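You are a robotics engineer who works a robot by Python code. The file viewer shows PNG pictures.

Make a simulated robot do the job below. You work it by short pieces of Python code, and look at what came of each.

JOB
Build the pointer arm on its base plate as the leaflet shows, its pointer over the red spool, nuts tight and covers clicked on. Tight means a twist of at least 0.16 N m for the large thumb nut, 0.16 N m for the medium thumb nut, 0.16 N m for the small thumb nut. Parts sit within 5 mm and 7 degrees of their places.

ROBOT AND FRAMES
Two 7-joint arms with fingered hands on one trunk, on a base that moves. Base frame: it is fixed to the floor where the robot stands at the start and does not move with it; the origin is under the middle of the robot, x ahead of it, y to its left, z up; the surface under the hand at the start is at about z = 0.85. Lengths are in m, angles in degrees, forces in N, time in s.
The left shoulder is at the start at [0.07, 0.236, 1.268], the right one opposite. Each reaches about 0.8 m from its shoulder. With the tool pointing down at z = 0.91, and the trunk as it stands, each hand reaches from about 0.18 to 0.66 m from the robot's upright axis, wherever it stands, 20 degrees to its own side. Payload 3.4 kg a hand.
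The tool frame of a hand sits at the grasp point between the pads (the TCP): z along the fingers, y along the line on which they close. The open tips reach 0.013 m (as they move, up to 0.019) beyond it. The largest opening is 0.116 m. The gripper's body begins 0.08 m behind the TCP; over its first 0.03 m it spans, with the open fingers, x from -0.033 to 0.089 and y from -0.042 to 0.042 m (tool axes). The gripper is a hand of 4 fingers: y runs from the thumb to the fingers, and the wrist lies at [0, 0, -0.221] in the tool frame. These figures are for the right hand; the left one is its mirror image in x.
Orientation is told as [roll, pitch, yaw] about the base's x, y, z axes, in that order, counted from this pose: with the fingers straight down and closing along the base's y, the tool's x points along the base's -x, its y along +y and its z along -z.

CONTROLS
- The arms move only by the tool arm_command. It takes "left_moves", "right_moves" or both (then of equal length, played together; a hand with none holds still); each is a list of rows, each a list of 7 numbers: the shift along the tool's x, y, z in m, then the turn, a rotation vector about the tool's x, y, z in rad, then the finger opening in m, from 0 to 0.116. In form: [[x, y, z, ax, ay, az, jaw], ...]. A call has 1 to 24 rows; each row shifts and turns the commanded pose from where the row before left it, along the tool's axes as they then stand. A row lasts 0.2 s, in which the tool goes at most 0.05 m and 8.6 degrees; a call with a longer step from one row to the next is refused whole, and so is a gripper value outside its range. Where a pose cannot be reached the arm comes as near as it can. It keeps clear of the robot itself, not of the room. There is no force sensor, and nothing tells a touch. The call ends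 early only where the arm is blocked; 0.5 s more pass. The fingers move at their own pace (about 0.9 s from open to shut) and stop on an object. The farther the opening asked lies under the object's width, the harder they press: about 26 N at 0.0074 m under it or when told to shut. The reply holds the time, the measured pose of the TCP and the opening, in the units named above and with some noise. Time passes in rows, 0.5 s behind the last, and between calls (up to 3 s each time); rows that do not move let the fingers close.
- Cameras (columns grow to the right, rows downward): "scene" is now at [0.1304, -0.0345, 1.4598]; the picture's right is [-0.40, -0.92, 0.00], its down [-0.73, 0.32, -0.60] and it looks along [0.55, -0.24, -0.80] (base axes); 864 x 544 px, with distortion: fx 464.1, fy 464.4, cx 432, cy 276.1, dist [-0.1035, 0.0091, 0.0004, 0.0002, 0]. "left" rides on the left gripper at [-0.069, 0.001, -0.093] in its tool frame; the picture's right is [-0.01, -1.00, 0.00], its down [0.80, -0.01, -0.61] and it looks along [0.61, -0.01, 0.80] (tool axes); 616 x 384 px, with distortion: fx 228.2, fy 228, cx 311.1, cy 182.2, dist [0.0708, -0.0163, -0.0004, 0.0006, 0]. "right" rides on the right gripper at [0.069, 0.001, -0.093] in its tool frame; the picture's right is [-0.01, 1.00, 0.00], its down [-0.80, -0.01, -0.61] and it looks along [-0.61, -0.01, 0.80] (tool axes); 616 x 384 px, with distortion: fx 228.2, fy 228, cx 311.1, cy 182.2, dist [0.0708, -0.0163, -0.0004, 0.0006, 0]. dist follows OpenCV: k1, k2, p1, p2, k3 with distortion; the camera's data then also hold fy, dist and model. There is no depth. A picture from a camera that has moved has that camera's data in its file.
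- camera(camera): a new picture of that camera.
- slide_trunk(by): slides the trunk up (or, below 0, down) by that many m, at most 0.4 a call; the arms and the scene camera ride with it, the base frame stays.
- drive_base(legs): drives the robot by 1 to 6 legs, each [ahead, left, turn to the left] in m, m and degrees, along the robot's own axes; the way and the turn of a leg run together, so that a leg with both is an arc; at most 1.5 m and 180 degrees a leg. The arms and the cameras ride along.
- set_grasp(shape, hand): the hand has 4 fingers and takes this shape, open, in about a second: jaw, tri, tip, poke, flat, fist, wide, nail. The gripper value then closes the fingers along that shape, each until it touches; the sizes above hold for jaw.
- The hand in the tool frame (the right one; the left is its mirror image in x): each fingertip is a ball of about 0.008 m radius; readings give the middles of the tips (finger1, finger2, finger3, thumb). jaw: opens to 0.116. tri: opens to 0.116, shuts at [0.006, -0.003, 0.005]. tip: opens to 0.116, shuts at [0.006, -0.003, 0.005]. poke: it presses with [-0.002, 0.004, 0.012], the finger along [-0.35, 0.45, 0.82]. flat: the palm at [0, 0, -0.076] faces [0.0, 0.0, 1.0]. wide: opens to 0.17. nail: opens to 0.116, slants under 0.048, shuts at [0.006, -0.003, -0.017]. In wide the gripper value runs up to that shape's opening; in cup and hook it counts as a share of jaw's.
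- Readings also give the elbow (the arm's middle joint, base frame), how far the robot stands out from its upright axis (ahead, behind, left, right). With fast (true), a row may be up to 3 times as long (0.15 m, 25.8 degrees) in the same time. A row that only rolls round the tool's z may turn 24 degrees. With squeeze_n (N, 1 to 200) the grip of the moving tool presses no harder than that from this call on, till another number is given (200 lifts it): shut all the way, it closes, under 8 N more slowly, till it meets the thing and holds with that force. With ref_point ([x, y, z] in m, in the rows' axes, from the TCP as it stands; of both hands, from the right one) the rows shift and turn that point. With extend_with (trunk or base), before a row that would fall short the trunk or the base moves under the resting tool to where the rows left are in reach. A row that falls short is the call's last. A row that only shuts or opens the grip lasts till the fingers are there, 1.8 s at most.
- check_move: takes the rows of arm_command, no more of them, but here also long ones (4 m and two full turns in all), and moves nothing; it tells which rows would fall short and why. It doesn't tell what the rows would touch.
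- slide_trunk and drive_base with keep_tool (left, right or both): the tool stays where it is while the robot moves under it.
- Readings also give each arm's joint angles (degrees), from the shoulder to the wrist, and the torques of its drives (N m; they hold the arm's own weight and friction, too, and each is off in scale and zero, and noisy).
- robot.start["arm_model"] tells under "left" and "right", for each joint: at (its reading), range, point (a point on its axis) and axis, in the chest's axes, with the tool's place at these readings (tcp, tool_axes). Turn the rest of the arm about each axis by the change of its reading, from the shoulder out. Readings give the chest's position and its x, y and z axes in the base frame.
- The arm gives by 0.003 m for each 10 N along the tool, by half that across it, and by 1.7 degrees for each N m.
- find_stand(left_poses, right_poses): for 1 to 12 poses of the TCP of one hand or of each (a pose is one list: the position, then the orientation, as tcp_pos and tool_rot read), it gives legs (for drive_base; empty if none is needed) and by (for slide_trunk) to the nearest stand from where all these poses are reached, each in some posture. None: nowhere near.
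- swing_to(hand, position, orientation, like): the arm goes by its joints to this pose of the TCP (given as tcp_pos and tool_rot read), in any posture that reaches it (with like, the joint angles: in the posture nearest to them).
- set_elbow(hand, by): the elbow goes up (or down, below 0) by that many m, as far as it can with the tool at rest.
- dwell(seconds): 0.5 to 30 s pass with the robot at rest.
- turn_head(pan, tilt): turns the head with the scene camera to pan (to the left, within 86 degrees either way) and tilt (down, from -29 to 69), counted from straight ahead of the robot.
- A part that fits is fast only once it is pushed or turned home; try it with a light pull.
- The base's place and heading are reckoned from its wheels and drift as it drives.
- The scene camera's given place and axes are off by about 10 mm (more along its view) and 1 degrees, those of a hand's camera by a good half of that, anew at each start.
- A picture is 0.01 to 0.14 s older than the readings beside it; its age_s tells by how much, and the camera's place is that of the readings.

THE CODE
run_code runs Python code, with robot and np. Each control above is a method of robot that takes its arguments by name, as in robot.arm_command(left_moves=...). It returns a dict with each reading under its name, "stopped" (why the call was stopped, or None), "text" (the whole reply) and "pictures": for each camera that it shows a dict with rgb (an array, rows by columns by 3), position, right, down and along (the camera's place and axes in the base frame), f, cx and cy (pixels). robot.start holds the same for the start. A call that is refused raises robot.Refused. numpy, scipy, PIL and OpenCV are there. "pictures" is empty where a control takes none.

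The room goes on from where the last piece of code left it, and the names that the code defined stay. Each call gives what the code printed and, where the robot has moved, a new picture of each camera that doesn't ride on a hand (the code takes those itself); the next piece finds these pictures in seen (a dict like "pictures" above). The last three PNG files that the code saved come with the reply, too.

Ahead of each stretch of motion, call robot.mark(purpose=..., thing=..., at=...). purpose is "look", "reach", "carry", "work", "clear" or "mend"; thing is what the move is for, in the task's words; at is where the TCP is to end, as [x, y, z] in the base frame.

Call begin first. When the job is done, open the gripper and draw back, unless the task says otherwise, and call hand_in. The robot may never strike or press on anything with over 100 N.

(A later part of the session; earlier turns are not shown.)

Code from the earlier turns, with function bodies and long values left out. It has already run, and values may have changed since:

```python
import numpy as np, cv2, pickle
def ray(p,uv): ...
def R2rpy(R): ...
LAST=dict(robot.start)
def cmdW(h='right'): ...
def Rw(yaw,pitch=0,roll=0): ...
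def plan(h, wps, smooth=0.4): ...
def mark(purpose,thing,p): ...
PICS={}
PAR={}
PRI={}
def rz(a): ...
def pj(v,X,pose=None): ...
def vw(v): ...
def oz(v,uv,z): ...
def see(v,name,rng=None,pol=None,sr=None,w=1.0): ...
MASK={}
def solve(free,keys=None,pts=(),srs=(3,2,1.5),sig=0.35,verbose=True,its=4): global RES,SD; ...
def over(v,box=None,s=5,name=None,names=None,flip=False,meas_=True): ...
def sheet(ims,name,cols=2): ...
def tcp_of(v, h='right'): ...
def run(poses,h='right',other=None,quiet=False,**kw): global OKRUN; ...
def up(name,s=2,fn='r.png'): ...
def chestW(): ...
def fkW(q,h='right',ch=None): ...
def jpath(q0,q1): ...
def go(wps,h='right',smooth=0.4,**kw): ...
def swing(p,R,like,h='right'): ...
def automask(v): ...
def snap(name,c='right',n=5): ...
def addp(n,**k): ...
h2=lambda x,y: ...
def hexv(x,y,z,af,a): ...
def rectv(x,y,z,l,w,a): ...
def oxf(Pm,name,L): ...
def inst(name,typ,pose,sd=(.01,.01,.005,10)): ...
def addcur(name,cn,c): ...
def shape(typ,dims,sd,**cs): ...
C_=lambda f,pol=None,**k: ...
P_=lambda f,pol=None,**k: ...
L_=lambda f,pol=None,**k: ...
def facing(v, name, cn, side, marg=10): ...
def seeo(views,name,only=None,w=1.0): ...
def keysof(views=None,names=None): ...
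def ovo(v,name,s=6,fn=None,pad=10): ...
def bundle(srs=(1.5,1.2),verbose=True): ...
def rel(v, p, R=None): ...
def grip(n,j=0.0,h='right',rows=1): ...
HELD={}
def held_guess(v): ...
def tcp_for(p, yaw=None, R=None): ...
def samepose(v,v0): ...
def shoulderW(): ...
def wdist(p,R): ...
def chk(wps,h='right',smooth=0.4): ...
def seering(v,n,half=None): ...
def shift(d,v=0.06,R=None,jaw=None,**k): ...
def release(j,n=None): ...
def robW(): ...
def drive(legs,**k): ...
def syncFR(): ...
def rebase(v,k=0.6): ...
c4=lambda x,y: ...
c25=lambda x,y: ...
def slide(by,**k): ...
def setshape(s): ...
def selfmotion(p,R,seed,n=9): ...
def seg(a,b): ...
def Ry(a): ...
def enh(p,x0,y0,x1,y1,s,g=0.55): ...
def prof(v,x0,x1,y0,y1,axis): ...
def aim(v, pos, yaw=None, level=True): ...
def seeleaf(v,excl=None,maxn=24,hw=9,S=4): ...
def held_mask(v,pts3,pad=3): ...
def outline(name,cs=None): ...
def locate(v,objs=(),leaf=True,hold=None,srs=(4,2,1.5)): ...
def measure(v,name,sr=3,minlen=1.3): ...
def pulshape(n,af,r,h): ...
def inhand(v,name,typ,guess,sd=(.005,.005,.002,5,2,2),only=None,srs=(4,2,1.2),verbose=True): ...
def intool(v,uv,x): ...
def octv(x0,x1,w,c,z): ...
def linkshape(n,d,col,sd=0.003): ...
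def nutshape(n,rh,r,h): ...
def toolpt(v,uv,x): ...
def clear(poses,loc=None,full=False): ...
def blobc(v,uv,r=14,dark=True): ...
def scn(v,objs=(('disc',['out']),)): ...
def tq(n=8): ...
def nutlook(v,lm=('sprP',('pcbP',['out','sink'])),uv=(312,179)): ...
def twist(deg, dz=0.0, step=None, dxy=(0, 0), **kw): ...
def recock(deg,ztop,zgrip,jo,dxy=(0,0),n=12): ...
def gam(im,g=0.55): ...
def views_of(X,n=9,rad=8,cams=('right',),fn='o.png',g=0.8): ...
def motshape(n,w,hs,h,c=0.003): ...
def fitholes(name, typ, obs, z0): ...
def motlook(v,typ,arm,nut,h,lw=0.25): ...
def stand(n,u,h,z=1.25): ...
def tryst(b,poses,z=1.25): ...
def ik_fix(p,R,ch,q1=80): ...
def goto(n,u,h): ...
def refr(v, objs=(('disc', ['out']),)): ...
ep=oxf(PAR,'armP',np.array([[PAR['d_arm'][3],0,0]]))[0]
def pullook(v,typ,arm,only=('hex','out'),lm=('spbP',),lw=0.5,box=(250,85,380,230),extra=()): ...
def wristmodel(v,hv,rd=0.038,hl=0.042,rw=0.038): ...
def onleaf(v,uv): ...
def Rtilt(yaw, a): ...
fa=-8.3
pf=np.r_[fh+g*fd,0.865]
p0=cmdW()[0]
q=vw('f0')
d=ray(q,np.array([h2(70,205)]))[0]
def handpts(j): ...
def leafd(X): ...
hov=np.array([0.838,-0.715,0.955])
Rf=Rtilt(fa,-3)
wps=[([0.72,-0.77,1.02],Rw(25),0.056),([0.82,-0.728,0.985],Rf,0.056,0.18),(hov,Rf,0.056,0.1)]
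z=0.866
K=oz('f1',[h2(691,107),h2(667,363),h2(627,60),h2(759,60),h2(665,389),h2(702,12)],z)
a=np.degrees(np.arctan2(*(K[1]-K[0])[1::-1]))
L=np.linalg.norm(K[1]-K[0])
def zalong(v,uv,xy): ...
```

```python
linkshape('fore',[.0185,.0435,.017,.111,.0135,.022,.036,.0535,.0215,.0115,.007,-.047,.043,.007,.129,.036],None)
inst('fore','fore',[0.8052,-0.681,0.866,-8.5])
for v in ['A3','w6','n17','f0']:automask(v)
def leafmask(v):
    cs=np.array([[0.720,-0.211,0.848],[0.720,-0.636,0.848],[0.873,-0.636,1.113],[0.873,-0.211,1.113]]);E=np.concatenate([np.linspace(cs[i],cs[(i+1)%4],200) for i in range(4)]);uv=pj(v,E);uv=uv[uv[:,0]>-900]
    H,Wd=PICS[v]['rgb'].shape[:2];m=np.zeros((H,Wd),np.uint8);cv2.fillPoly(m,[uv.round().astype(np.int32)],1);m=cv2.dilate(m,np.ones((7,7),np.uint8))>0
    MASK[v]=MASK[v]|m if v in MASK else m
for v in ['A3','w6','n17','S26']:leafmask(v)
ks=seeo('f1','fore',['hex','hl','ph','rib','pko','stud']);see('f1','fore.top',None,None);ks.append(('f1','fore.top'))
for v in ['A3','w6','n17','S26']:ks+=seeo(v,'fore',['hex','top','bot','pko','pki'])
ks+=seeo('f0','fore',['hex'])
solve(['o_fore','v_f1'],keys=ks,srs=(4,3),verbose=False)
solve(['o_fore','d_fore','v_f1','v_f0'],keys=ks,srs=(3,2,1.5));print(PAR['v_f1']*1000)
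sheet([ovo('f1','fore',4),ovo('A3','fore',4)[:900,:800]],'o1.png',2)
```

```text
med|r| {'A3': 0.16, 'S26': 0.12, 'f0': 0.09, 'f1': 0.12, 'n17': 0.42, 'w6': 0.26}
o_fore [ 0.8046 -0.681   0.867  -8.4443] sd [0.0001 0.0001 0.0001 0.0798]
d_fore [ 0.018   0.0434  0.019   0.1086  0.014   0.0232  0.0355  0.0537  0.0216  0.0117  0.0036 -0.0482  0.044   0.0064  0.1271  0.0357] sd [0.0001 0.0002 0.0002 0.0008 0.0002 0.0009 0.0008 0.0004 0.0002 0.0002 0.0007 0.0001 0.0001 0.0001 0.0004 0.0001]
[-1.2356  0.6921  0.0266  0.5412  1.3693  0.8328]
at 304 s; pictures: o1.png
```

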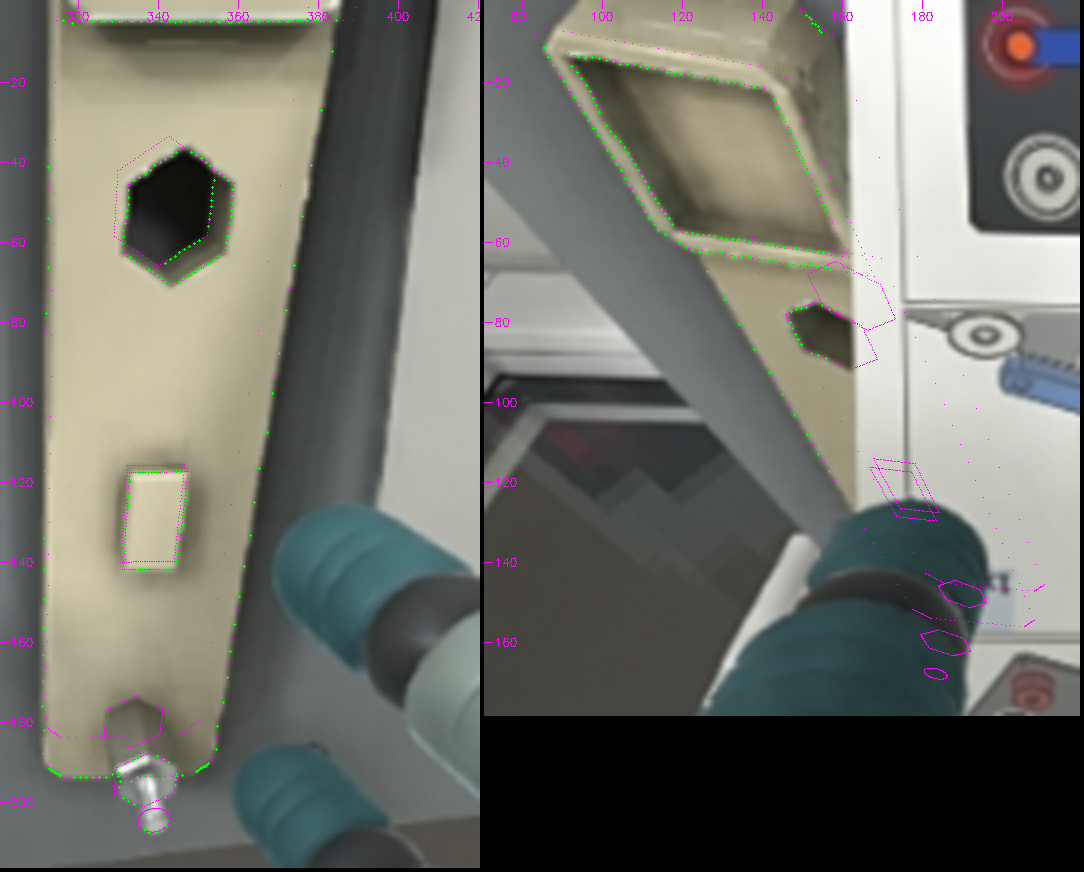

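```python
fa=PAR['o_fore'][3];gp=oxf(PAR,'fore',np.array([[0.045,0,0]]))[0];gp[2]=0.8658
t,R=tcp_of('f1');print(t,R2rpy(R),cmdW()[0],gp)
for a in (-2,-3):
    Rg=Rtilt(fa,a);P=[(t*(1-s)+(gp+[0,0,.03])*s,Rg,0.054) for s in np.linspace(0,1,6)]+[(gp+[0,0,h],Rg,0.052) for h in (.02,.01,0)]
    print(a,[round(leafd(handpts(j)@R_.T+p).min(),4) for p,R_,j in P],handpts(.052)[leafd(handpts(.052)@Rg.T+gp).argmin()])
```

```text
[ 0.8443 -0.7132  0.9507] [ 3.1048 -0.1299 -7.7397] [ 0.838 -0.715  0.955] [ 0.8492 -0.6876  0.8658]
-2 [np.float64(0.0208), np.float64(0.0205), np.float64(0.0202), np.float64(0.0198), np.float64(0.0152), np.float64(0.0111), np.float64(0.0141), np.float64(0.0177), np.float64(0.016)] [ 0.     0.045 -0.22 ]
-3 [np.float64(0.0212), np.float64(0.0211), np.float64(0.0209), np.float64(0.0207), np.float64(0.0171), np.float64(0.0127), np.float64(0.0151), np.float64(0.0186), np.float64(0.0199)] [ 0.     0.045 -0.22 ]
at 304 s; pictures: none, as the robot has not moved
```

```python
Rg=Rtilt(fa,-2.5);p,R=rel('f1',gp,Rg);print(p,R2rpy(R))
wps=[(p+[-0.002,-0.006,0.04],R,0.055,0.1),(p+[0,0,0.02],R,0.055,0.07),(p,R,0.054,0.06)]
go(wps,smooth=0.3)
snap('f2');inhand('f2','H','fore',list(PAR['o_fore']),sd=(.003,.003,.003,2,1,1),only=['hex','top','rib','pko'],srs=(6,3,1.5))
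if abs(HELD['p'][1])<0.004: grip(22)
snap('f3');up('f3')
```

```text
[ 0.8428 -0.6894  0.8701] [ 2.3936  0.1286 -9.0049]
right t=306.6 W [ 0.8496 -0.6874  0.8665] [ 2.6 -0.1 -8.7] err mm [ 6.7  2.  -3.6] deg [ 0.17 -0.26  0.29] op 0.0552 q [61.0, 80.6, -94.8, 44.7, -65.1, 64.1, 77.9] tq [5.95, 6.6, 3.81, -2.02, 0.09, 0.11, 0.12] chest z 1.2515
in hand f2 tool xyz mm [44.88  0.52 -1.28] world [ 0.805  -0.682   0.8676 -8.3582  0.0738  0.2001] sd [0.     0.     0.0001 0.0505 0.2971 0.0976] res 0.19
right t=308.1 W [ 0.8496 -0.6873  0.8661] [ 2.6 -0.1 -8.7] err mm [ 6.8  2.1 -4. ] deg [ 0.17 -0.26  0.29] op 0.0385 q [60.9, 80.7, -94.8, 44.7, -65.1, 64.0, 77.9] tq [5.67, 6.94, 4.07, -2.38, 0.15, 0.14, 0.1] chest z 1.2515
 tips [[0.019, 0.0283, 0.0049], [-0.0193, 0.0283, 0.003], [-0.0188, -0.026, 0.0036], [0.0178, -0.026, 0.004]]
at 308 s; pictures: scene, r.png
```

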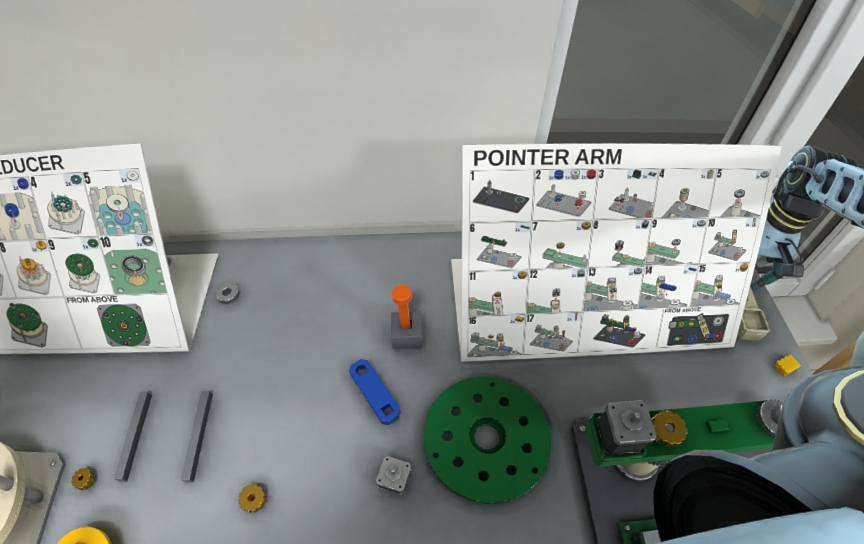

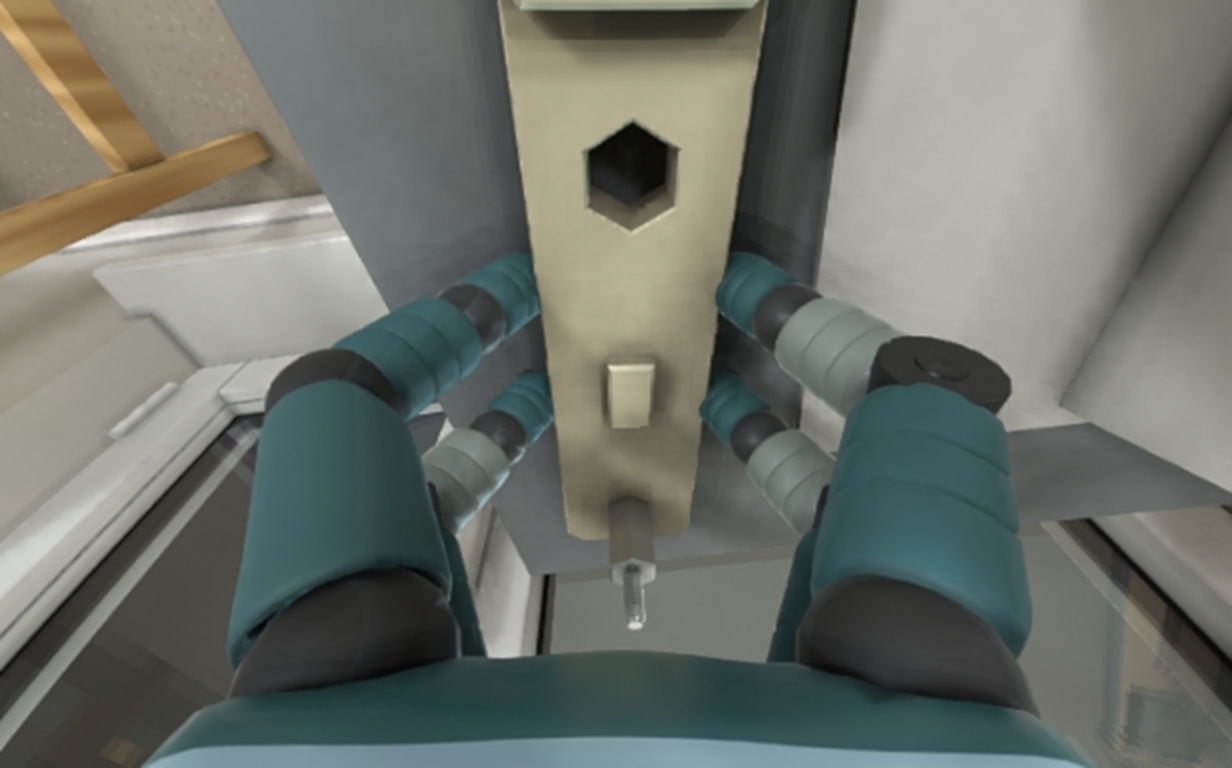

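```python
inhand('f3','H','fore',held_guess('f3'),sd=(.003,.003,.003,2,2,1),only=['hex','top','rib','pko'],srs=(4,2,1.5))
ovo('f3','H',3,'o1.png')
rebase('f3',0)
loc=np.array([[x,y,z] for x in np.linspace(-.07,.127,7) for y in (-.022,.022) for z in (-.019,0.007)])@HELD['R'].T+HELD['p']
yl=PAR['o_armP'][3]-60;RL=lambda y:rz(y)@HELD['R'].T
pP,RP=tcp_for([ep[0],ep[1],1.04],yl);B2=(0.298,-0.05,5)
(n0,u0),h0=robW();A=rz(h0-B2[2]);pQ=A@(pP-[B2[0],B2[1],0])+[n0,u0,0];yq=yl+360+h0-B2[2];print(pP,pQ,yq)
p0=cmdW()[0]
wps=[(p0+[0,-0.002,.02],None,None,0.08),(p0+[-0.005,-0.028,.07],None,None,0.12),([0.79,-0.73,1.01],RL(fa+5),None,0.2),([0.715,-0.71,1.04],RL(60)),([0.665,-0.66,1.04],RL(140)),(pQ,RL(yq))]
clear(plan('right',wps),loc,True);print(chk(wps))
tryst(B2,[('fplace',pP-[0,0,.055],RP),('nutM',[0.55,0.057,0.864],200),('nutP',[ep[0],ep[1],1.0],200),('motS',[0.57,-0.11,0.88],90),('motP',[0.613,-0.538,1.02],120)])
```

```text
in hand f3 tool xyz mm [44.84  0.62 -1.71] world [ 0.805  -0.6819  0.8676 -8.7826 -0.0189  0.2016] sd [0.     0.     0.0001 0.051  0.3034 0.0979] res 0.21
[ 0.5325 -0.5835  1.0384] [ 0.6583 -0.6081  1.0384] 225.8784766646997
leaf [0.014 0.018 0.023 0.031 0.035 0.045 0.05  0.054 0.051 0.036 0.024 0.024 0.037 0.036 0.044 0.056 0.07  0.084 0.096 0.104 0.109 0.109 0.105 0.097
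 0.084 0.065 0.047 0.037 0.037 0.038 0.037 0.039 0.043 0.049 0.054 0.057]
wall [0.051 0.051 0.053 0.056 0.068 0.089 0.109 0.121 0.13  0.14  0.152 0.166 0.181 0.197 0.213 0.22  0.228 0.232 0.237 0.242 0.24  0.232 0.225 0.22
 0.214 0.209 0.206 0.205 0.207 0.207 0.207 0.21  0.214 0.221 0.228 0.231]
low [0.852 0.865 0.884 0.905 0.931 0.962 0.986 0.997 1.001 1.004 1.008 1.012 1.016 1.02  1.022 1.023 1.023 1.023 1.023 1.023 1.023 1.023 1.023 1.023
 1.023 1.022 1.022 1.022 1.022 1.022 1.022 1.021 1.021 1.021 1.021 1.021]
True
stand (0.298, -0.05, 5) S [ 0.39  -0.281  1.25 ]
  fplace   d 0.327 hor 0.324 az  -70 [  79.  135.  -95.  123.  -93.   74. -126.] e 0.0000
  nutM     d 0.408 hor 0.374 az   60 [  62.    1. -100.  102. -119.   86.   -0.] e 0.0000
  nutP     d 0.336 hor 0.335 az  -62 [  81.  127.  -91.  121.  -90.   81. -111.] e 0.0000
  motS     d 0.289 hor 0.248 az   38 [  58.   39.  -95.  132. -125.   88.  100.] e 0.0000
  motP     d 0.341 hor 0.340 az  -54 [ 84. 118. -88. 120. -89.  86. -24.] e 0.0000
at 308 s; pictures: scene, o1.png
```

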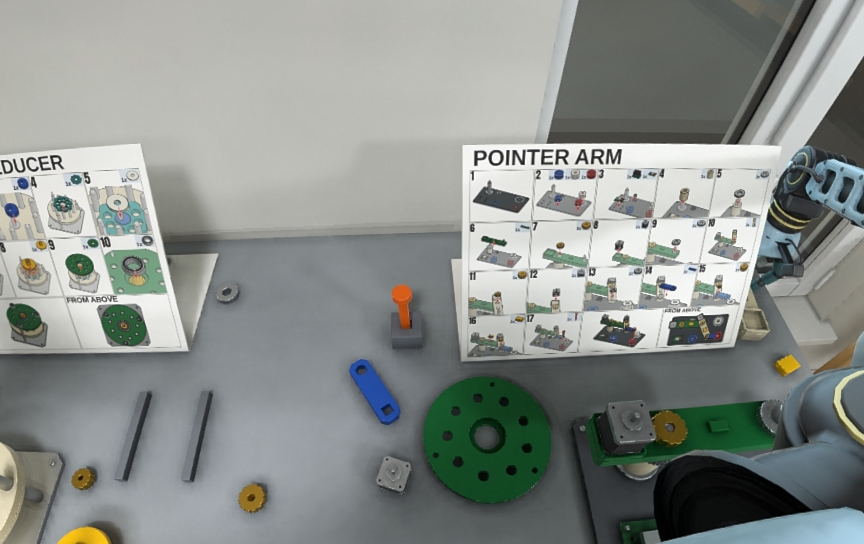

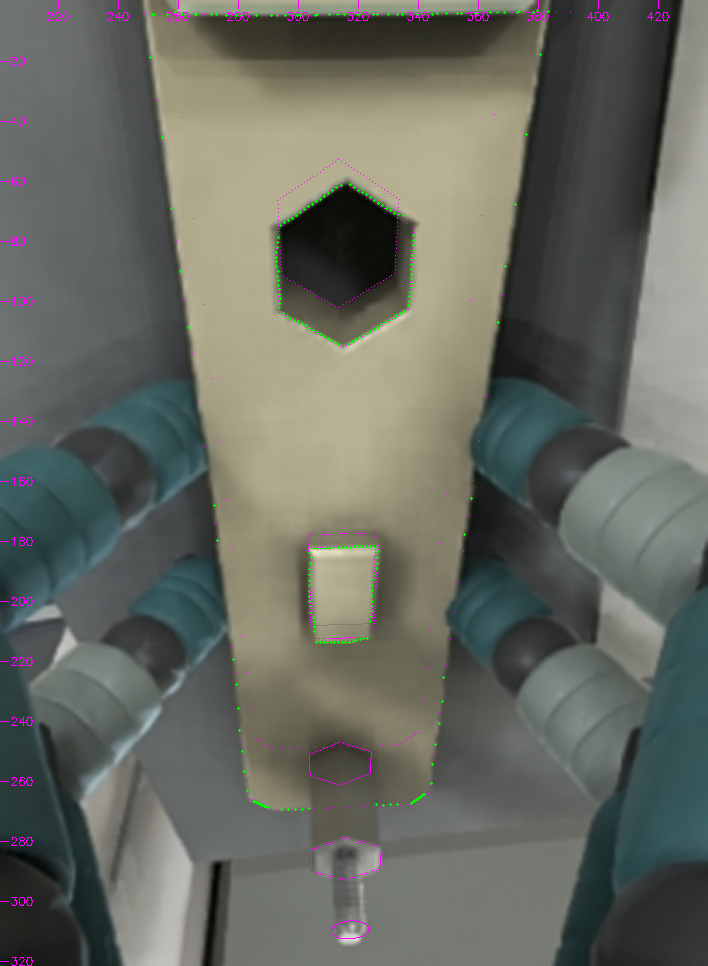

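```python
wps=[(p0+[0,-0.002,.02],None,None,0.08),(p0+[-0.005,-0.03,.07],None,None,0.12),([0.785,-0.74,1.01],RL(fa+5),None,0.2),([0.70,-0.725,1.04],RL(60)),([0.66,-0.665,1.04],RL(140)),(pQ,RL(yq))]
clear(plan('right',wps),loc)
mark('carry','beige forearm',pP-[0,0,.055])
go(wps)
if OKRUN and LAST['right_opening']>0.034:
    goto(*B2);refr('S27')
snap('f4');up('f4')
```

```text
min leaf 0.014 wall 0.051
right t=316.6 W [ 0.6555 -0.6091  1.0378] [   2.9   -0.2 -133.8] err mm [-2.9 -1.  -0.6] deg [-0.16 -0.11  0.25] op 0.0385 q [85.0, 138.0, -86.6, 124.4, -89.3, 86.3, -128.1] tq [-1.55, 0.33, 6.49, -0.37, 0.17, 0.08, 0.13] chest z 1.2514
(array([ 0.3003, -0.0476]), np.float64(5.389728066061533))
right t=318.4 W [ 0.5338 -0.5748  1.0401] [   3.     0.  -149.3] err mm [-4.6  4.7  1.7] deg [-0.17 -0.29  0.55] op 0.0385 q [85.0, 138.2, -86.6, 124.5, -89.2, 86.1, -128.6] tq [-1.96, 0.25, 6.33, -0.56, 0.05, 0.06, 0.11] chest z 1.2532
frame [-0.      0.0016 -0.3132] [0.0009 0.0011 0.0822] leaf 24 v [ 0.   0.  -0.  -0.2 -0.2 -0. ] {'disc.out': 0.12, 'pt': 0.04}
(array([ 0.3   , -0.0476]), np.float64(5.076511787671613))
at 318 s; pictures: scene, r.png
```

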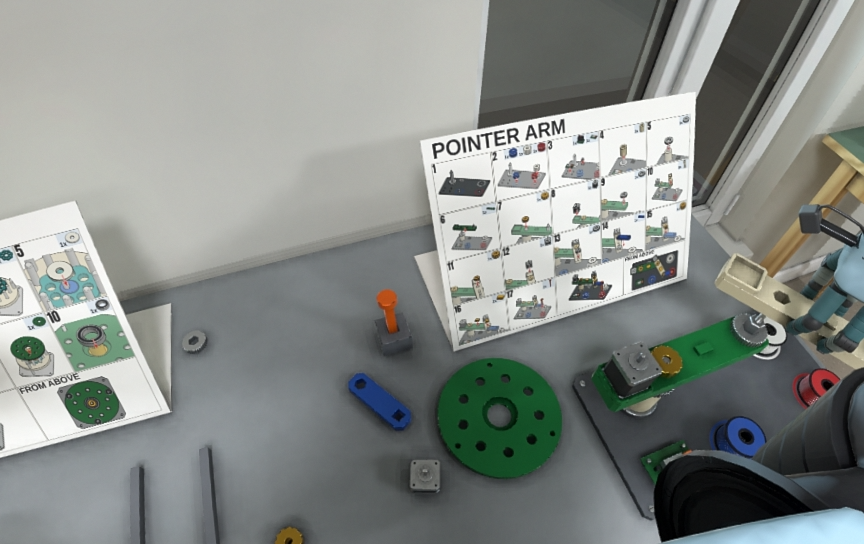

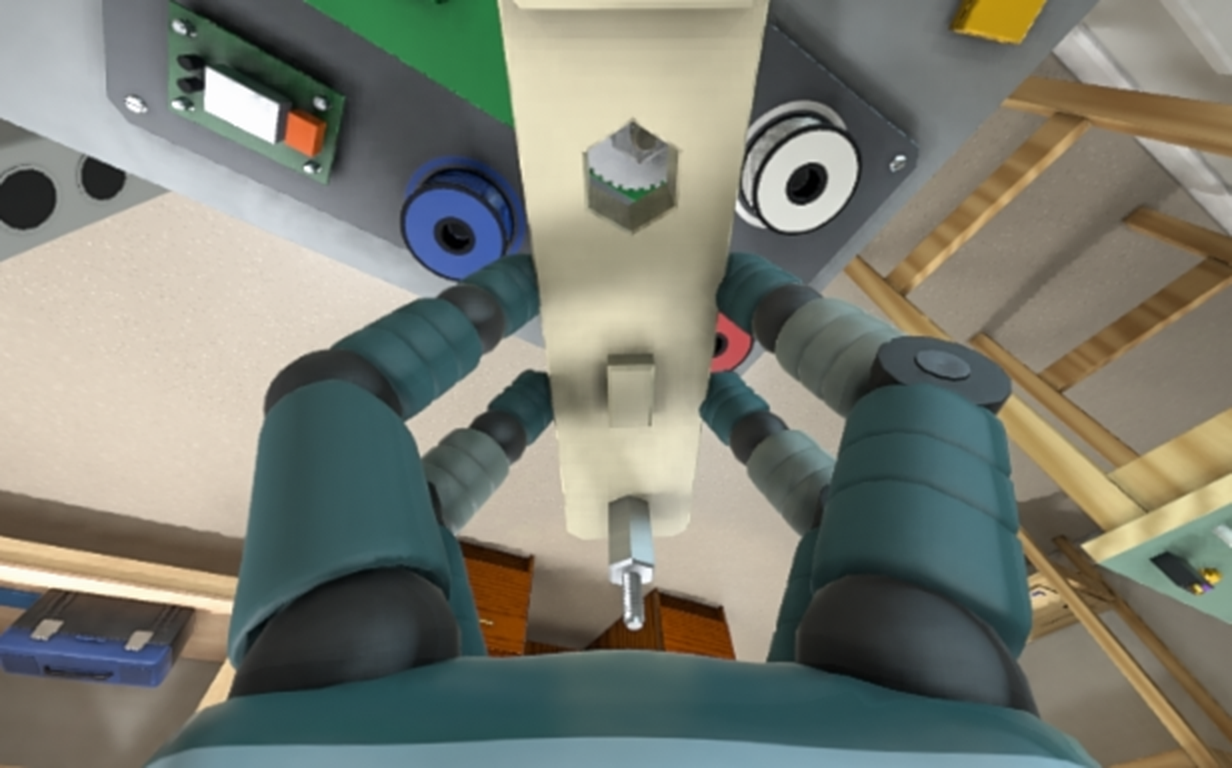

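```python
def forelook(v,lm=('spwP','spbP',('pcbP',['out','sink'])),only=('hex','top','rib','pko')):
    PRI['v_'+v]=(np.zeros(6),np.array([.002]*6));automask(v)
    inhand(v,'H','fore',held_guess(v),sd=(.001,.001,.001,2,1,1),only=only,srs=(3,2,1.5),verbose=False)
    locate(v,lm,leaf=False,hold=3,srs=(5,3,1.5))
    inhand(v,'H','fore',held_guess(v),sd=(.001,.001,.001,2,1,1),only=only,srs=(2,1.5))
    print('hole bottom',oxf(PAR,'H',np.array([[0,0,-.019]]))[0],'post',ep)
forelook('f4')
ks=seeo('S27','armP',['top','bot','ph']);PRI['o_armP']=(PAR['o_armP'].copy(),np.array([.0003,.0003,.0003,1,.2,.2]));o0=PAR['o_armP'].copy()
solve(['o_armP'],keys=ks,srs=(2,1.5));print(oxf(PAR,'armP',np.array([[PAR['d_arm'][3],0,0]]))[0]);PAR['o_armP'][:]=o0
sheet([over('f4',(140,0,400,130),5,None,['H.hex','H.hl','H.top','armP.ph','armP.stud','armP.top']),gam(over('S27',(705,245,835,365),6,None,['H.hex','H.top','H.pko','H.pki','H.bot','armP.ph','armP.stud','armP.top']),.8)],'o1.png',1)
```

```text
f4 leaf pts 0 corr [ 0.5 -3.6 -1.1 -0.6 -0.2  0.2] sd [0.54 0.57 0.77 1.91 1.93 1.98] res {'spwP.lab': 0.09, 'spwP.hub': 0.08}
in hand f4 tool xyz mm [45.    0.66 -2.23] world [   0.5694   -0.5559    1.04   -149.702    -0.1062   -0.7738] sd [0.     0.     0.0001 0.0508 0.2428 0.1532] res 0.18
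hole bottom [ 0.5697 -0.5559  1.021 ] post [ 0.5717 -0.5617  0.9557]
med|r| {'S27': 0.27}
o_armP [  0.5721  -0.4207   0.9552 -90.1296  -0.0162   0.1333] sd [0.0001 0.0002 0.0003 0.0841 0.0917 0.1762]
[ 0.5718 -0.5613  0.9552]
at 318 s; pictures: o1.png
```

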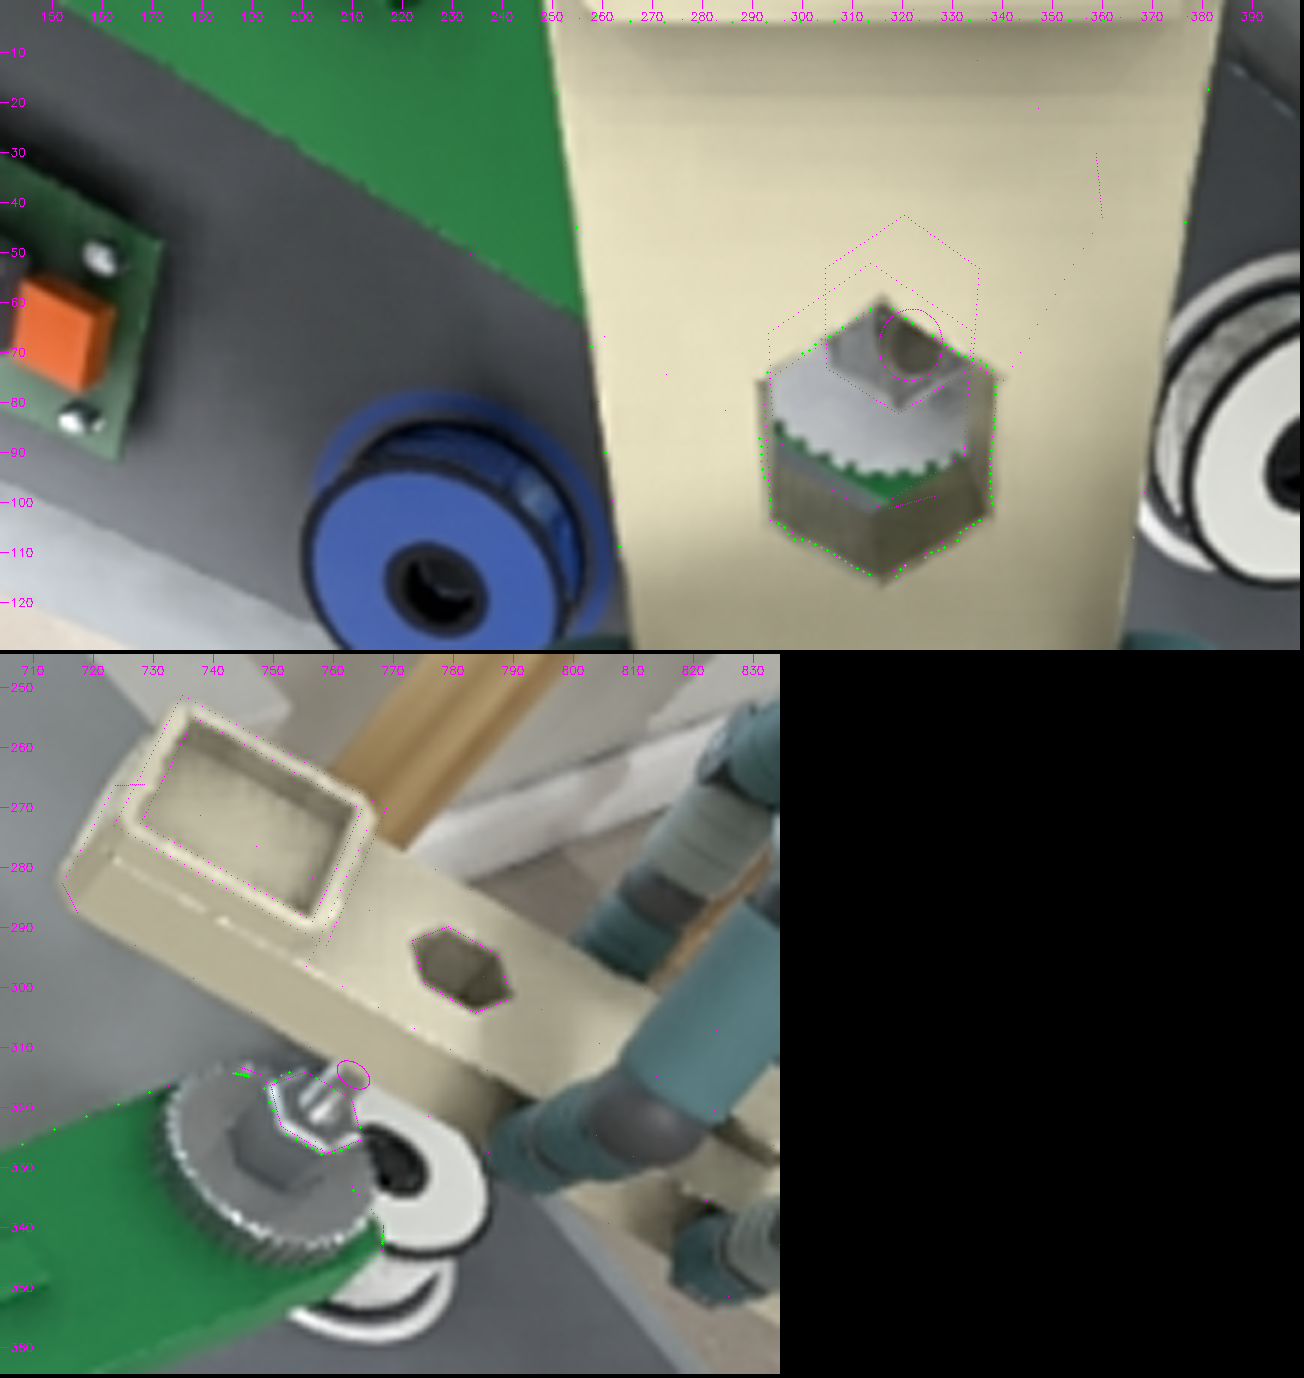

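```python
yl=-150.25
p,R=aim('f4',[ep[0],ep[1],1.0045],yl,level=True);pc=cmdW()[0];print(p-pc,R2rpy(R))
go([([p[0],p[1],pc[2]-0.016],R,None,0.06,10),(p,R,None,0.05)],smooth=0.3)
def held_mask(v,pts3,pad=3):
    uv=pj(v,pts3);uv=uv[uv[:,0]>-900]
    m=np.zeros((384,616),np.uint8);cv2.fillConvexPoly(m,cv2.convexHull(uv.round().astype(np.int32)),1);return cv2.dilate(m,np.ones((2*pad+1,2*pad+1),np.uint8))>0
snap('f5');forelook('f5');scn('S28')
sheet([over('f5',(240,0,400,130),6,None,['H.hex','H.hl','H.top','armP.ph','armP.stud']),gam(over('S28',(705,265,815,365),7,None,['H.hex','H.top','H.pko','H.pki','H.bot','armP.stud']),.8)],'o1.png',2)
```

```text
[ 0.002  -0.0055 -0.0351] [   2.2262   -0.7805 -150.7177]
right t=319.9 W [ 0.5316 -0.5823  1.004 ] [   2.5   -0.3 -150.1] err mm [-5.7  3.9  0.7] deg [-0.   -0.55  0.6 ] op 0.0385 q [83.8, 136.2, -92.7, 122.3, -92.1, 80.4, -128.3] tq [-1.69, 1.24, 6.16, -0.05, 0.01, -0.06, 0.13] chest z 1.2515
f5 leaf pts 0 corr [-0.  -1.8 -0.9  1.9 -0.6  1.3] sd [0.4  0.26 0.16 0.81 1.78 0.51] res {'spwP.lab': 0.27, 'spwP.hub': 0.05, 'spbP.lab': 0.11, 'spbP.hub': 0.18, 'pcbP.out': 0.75, 'pcbP.sink': 0.28}
in hand f5 tool xyz mm [45.02  0.67 -2.25] world [   0.5713   -0.563     1.0065 -150.2463    0.2778   -0.1938] sd [0.     0.     0.0001 0.0494 0.2392 0.1497] res 0.13
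hole bottom [ 0.5714 -0.5629  0.9875] post [ 0.5717 -0.5617  0.9557]
at 320 s; pictures: scene, o1.png
```

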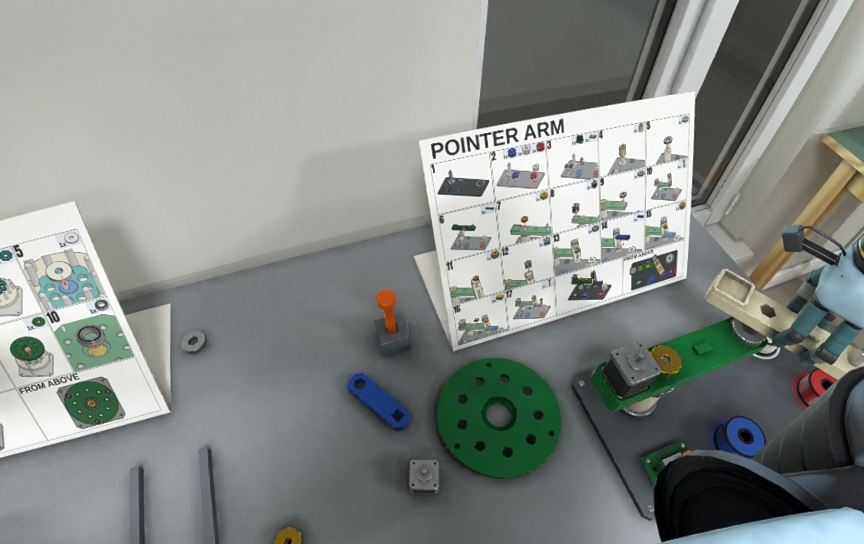

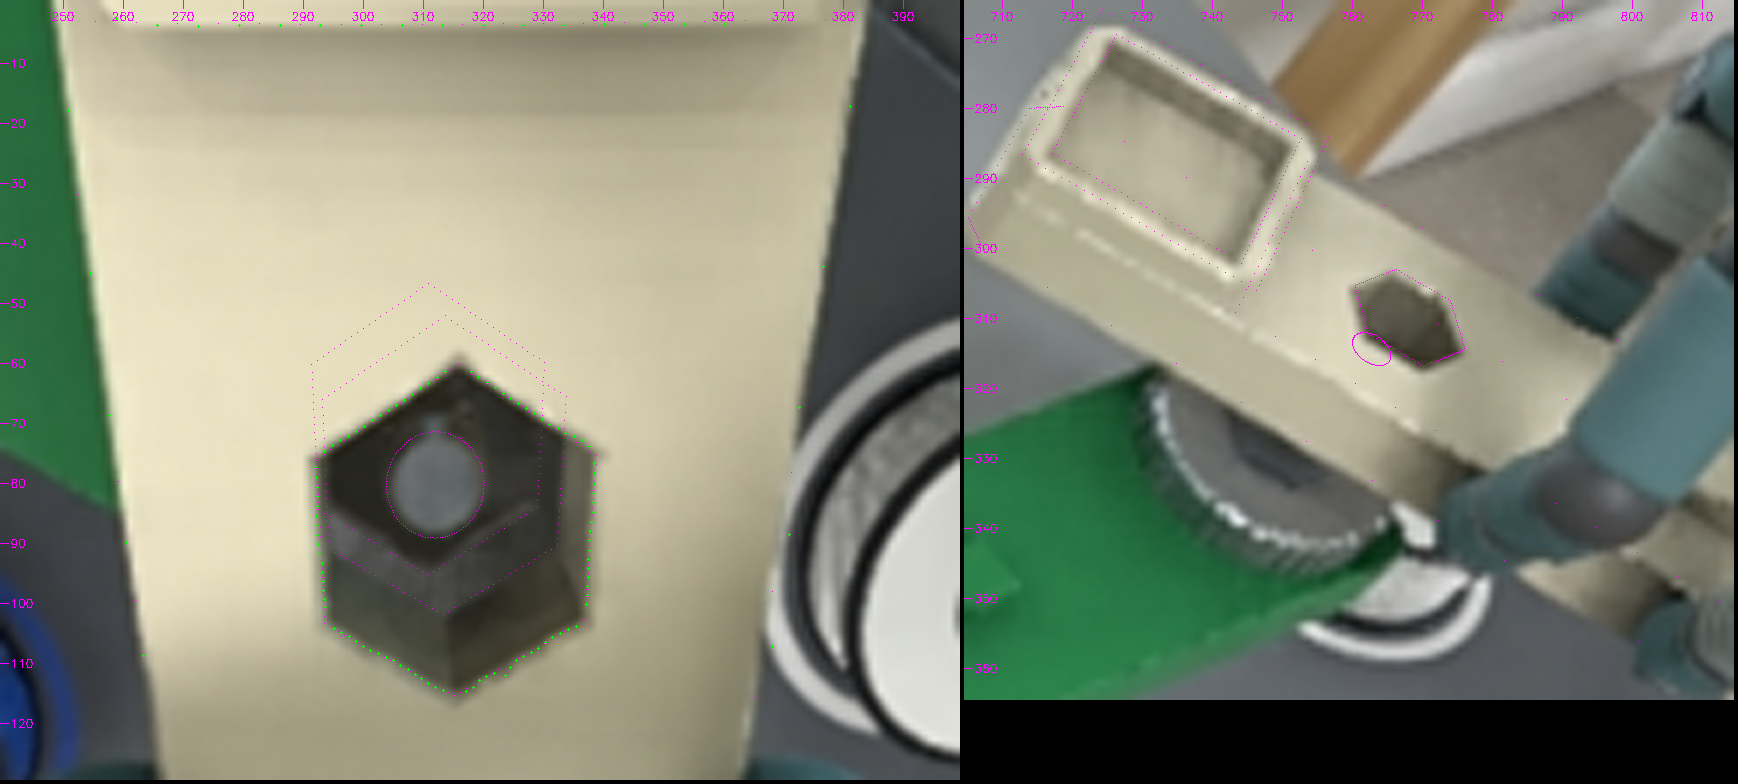

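```python
pc=cmdW()[0];d=np.array([0.0005,0.0012,0])
go([(pc+d+[0,0,-0.003],None,None,0.015),(pc+d+[0,0,-0.0125],None,None,0.02)],smooth=0.2)
snap('f6');forelook('f6',only=('top','rib','pko','hex'));scn('S28')
sheet([over('f6',(240,0,400,130),6,None,['H.hex','H.hl','H.top','armP.ph','armP.stud']),gam(over('S28',(700,265,815,365),7,None,['H.hex','H.top','H.pko','H.pki','H.bot','armP.stud']),.8)],'o1.png',2)
```

```text
right t=321.3 W [ 0.5305 -0.5816  0.9918] [   2.5   -0.3 -150.1] err mm [-7.3  3.5  1. ] deg [-0.   -0.55  0.6 ] op 0.0385 q [83.4, 135.7, -94.9, 122.4, -93.4, 78.1, -127.5] tq [-1.82, 0.47, 5.93, -0.53, 0.13, -0.07, 0.04] chest z 1.2515
f6 leaf pts 0 corr [ 0.7 -2.4 -0.2  2.9 -1.4 -0.8] sd [0.38 0.24 0.15 0.76 1.77 0.5 ] res {'spwP.lab': 0.23, 'spwP.hub': 0.08, 'spbP.lab': 0.08, 'spbP.hub': 0.13, 'pcbP.out': 0.71, 'pcbP.sink': 0.15}
in hand f6 tool xyz mm [44.98  0.67 -2.26] world [   0.5723   -0.5613    0.994  -150.377     0.2173   -0.224 ] sd [0.     0.     0.0001 0.0498 0.246  0.1525] res 0.17
hole bottom [ 0.5723 -0.5612  0.975 ] post [ 0.5717 -0.5617  0.9557]
at 321 s; pictures: scene, o1.png
```

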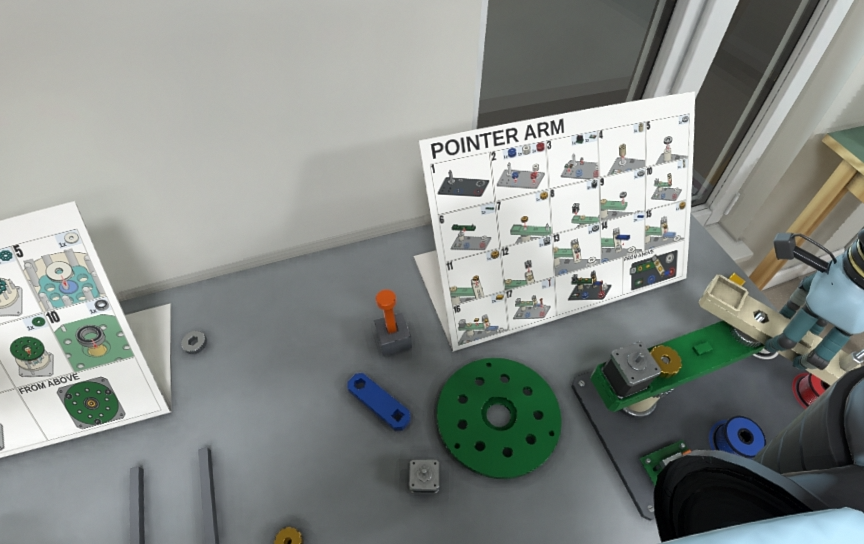

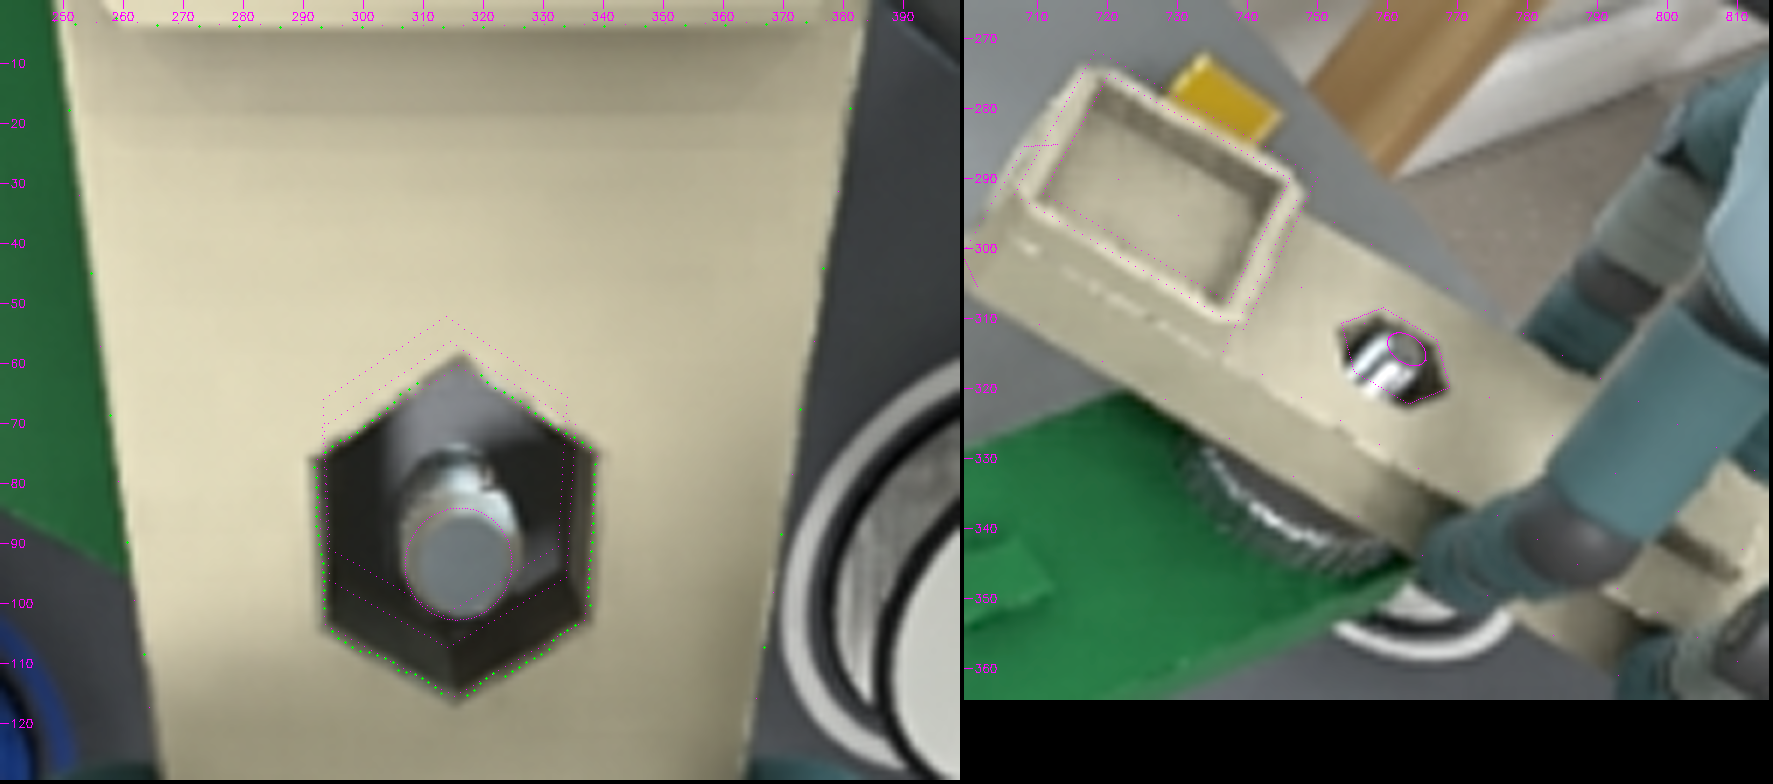

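```python
shift([0,0,-0.011],0.02)
snap('f7');forelook('f7',only=('top','rib','pko'));scn('S28')
sheet([over('f7',(240,0,400,130),6,None,['H.hex','H.hl','H.top','armP.ph','armP.stud']),gam(over('S28',(695,265,815,365),7,None,['H.hex','H.top','H.pko','H.pki','H.bot','armP.stud']),.8)],'o1.png',2)
views_of([0.55,0.057,0.858],6,8,cams=('right','scene'),fn='p1.png')
```

```text
right t=322.4 W [ 0.531  -0.5814  0.9804] [   2.5   -0.2 -150.2] err mm [-6.7  3.6  0.6] deg [ 0.05 -0.64  0.5 ] op 0.0385 q [84.3, 135.4, -97.2, 122.1, -94.7, 76.9, -127.5] tq [-1.66, 0.33, 5.1, -0.13, 0.31, 0.01, 0.01] chest z 1.2513
f7 leaf pts 0 corr [ 0.8 -3.3  0.2  2.9 -1.4 -1.1] sd [0.36 0.22 0.15 0.7  1.77 0.48] res {'spwP.lab': 0.17, 'spwP.hub': 0.06, 'spbP.lab': 0.08, 'spbP.hub': 0.09, 'pcbP.out': 0.83, 'pcbP.sink': 0.17}
in hand f7 tool xyz mm [44.9   0.78 -2.64] world [   0.5716   -0.5616    0.984  -150.4984    0.3754   -0.7612] sd [0.     0.0001 0.0002 0.0614 0.2435 0.1537] res 0.1
hole bottom [ 0.5719 -0.5615  0.965 ] post [ 0.5717 -0.5617  0.9557]
[(0.177, 'w3'), (0.178, 'w4'), (0.189, 'g2'), (0.189, 'g3'), (0.208, 'g4'), (0.215, 'g1'), (0.225, 'w2'), (0.297, 'S17'), (0.297, 'S23'), (0.297, 'S24'), (0.298, 'S10'), (0.298, 'S11'), (0.298, 'S12'), (0.298, 'S13'), (0.298, 'S14'), (0.298, 'S15'), (0.298, 'S16'), (0.298, 'S18'), (0.298, 'S22'), (0.299, 'S19'), (0.299, 'S20'), (0.299, 'S21'), (0.299, 'S25'), (0.305, 'S5'), (0.307, 'S4'), (0.312, 'S3'), (0.313, 'S1'), (0.313, 'S2'), (0.316, 'S26'), (0.317, 'w1'), (0.335, 'm2'), (0.364, 'S0'), (0.375, 'v1'), (0.386, 'S9'), (0.387, 'S8'), (0.389, 'S7'), (0.429, 'g6'), (0.432, 'm1'), (0.434, 'w5'), (0.542, 'm7'), (0.543, 'm6'), (0.546, 'm5'), (0.554, 'm4'), (0.566, 'n6'), (0.588, 'v4'), (0.591, 'v6'), (0.596, 'v5')]
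at 322 s; pictures: scene, o1.png, p1.png
```

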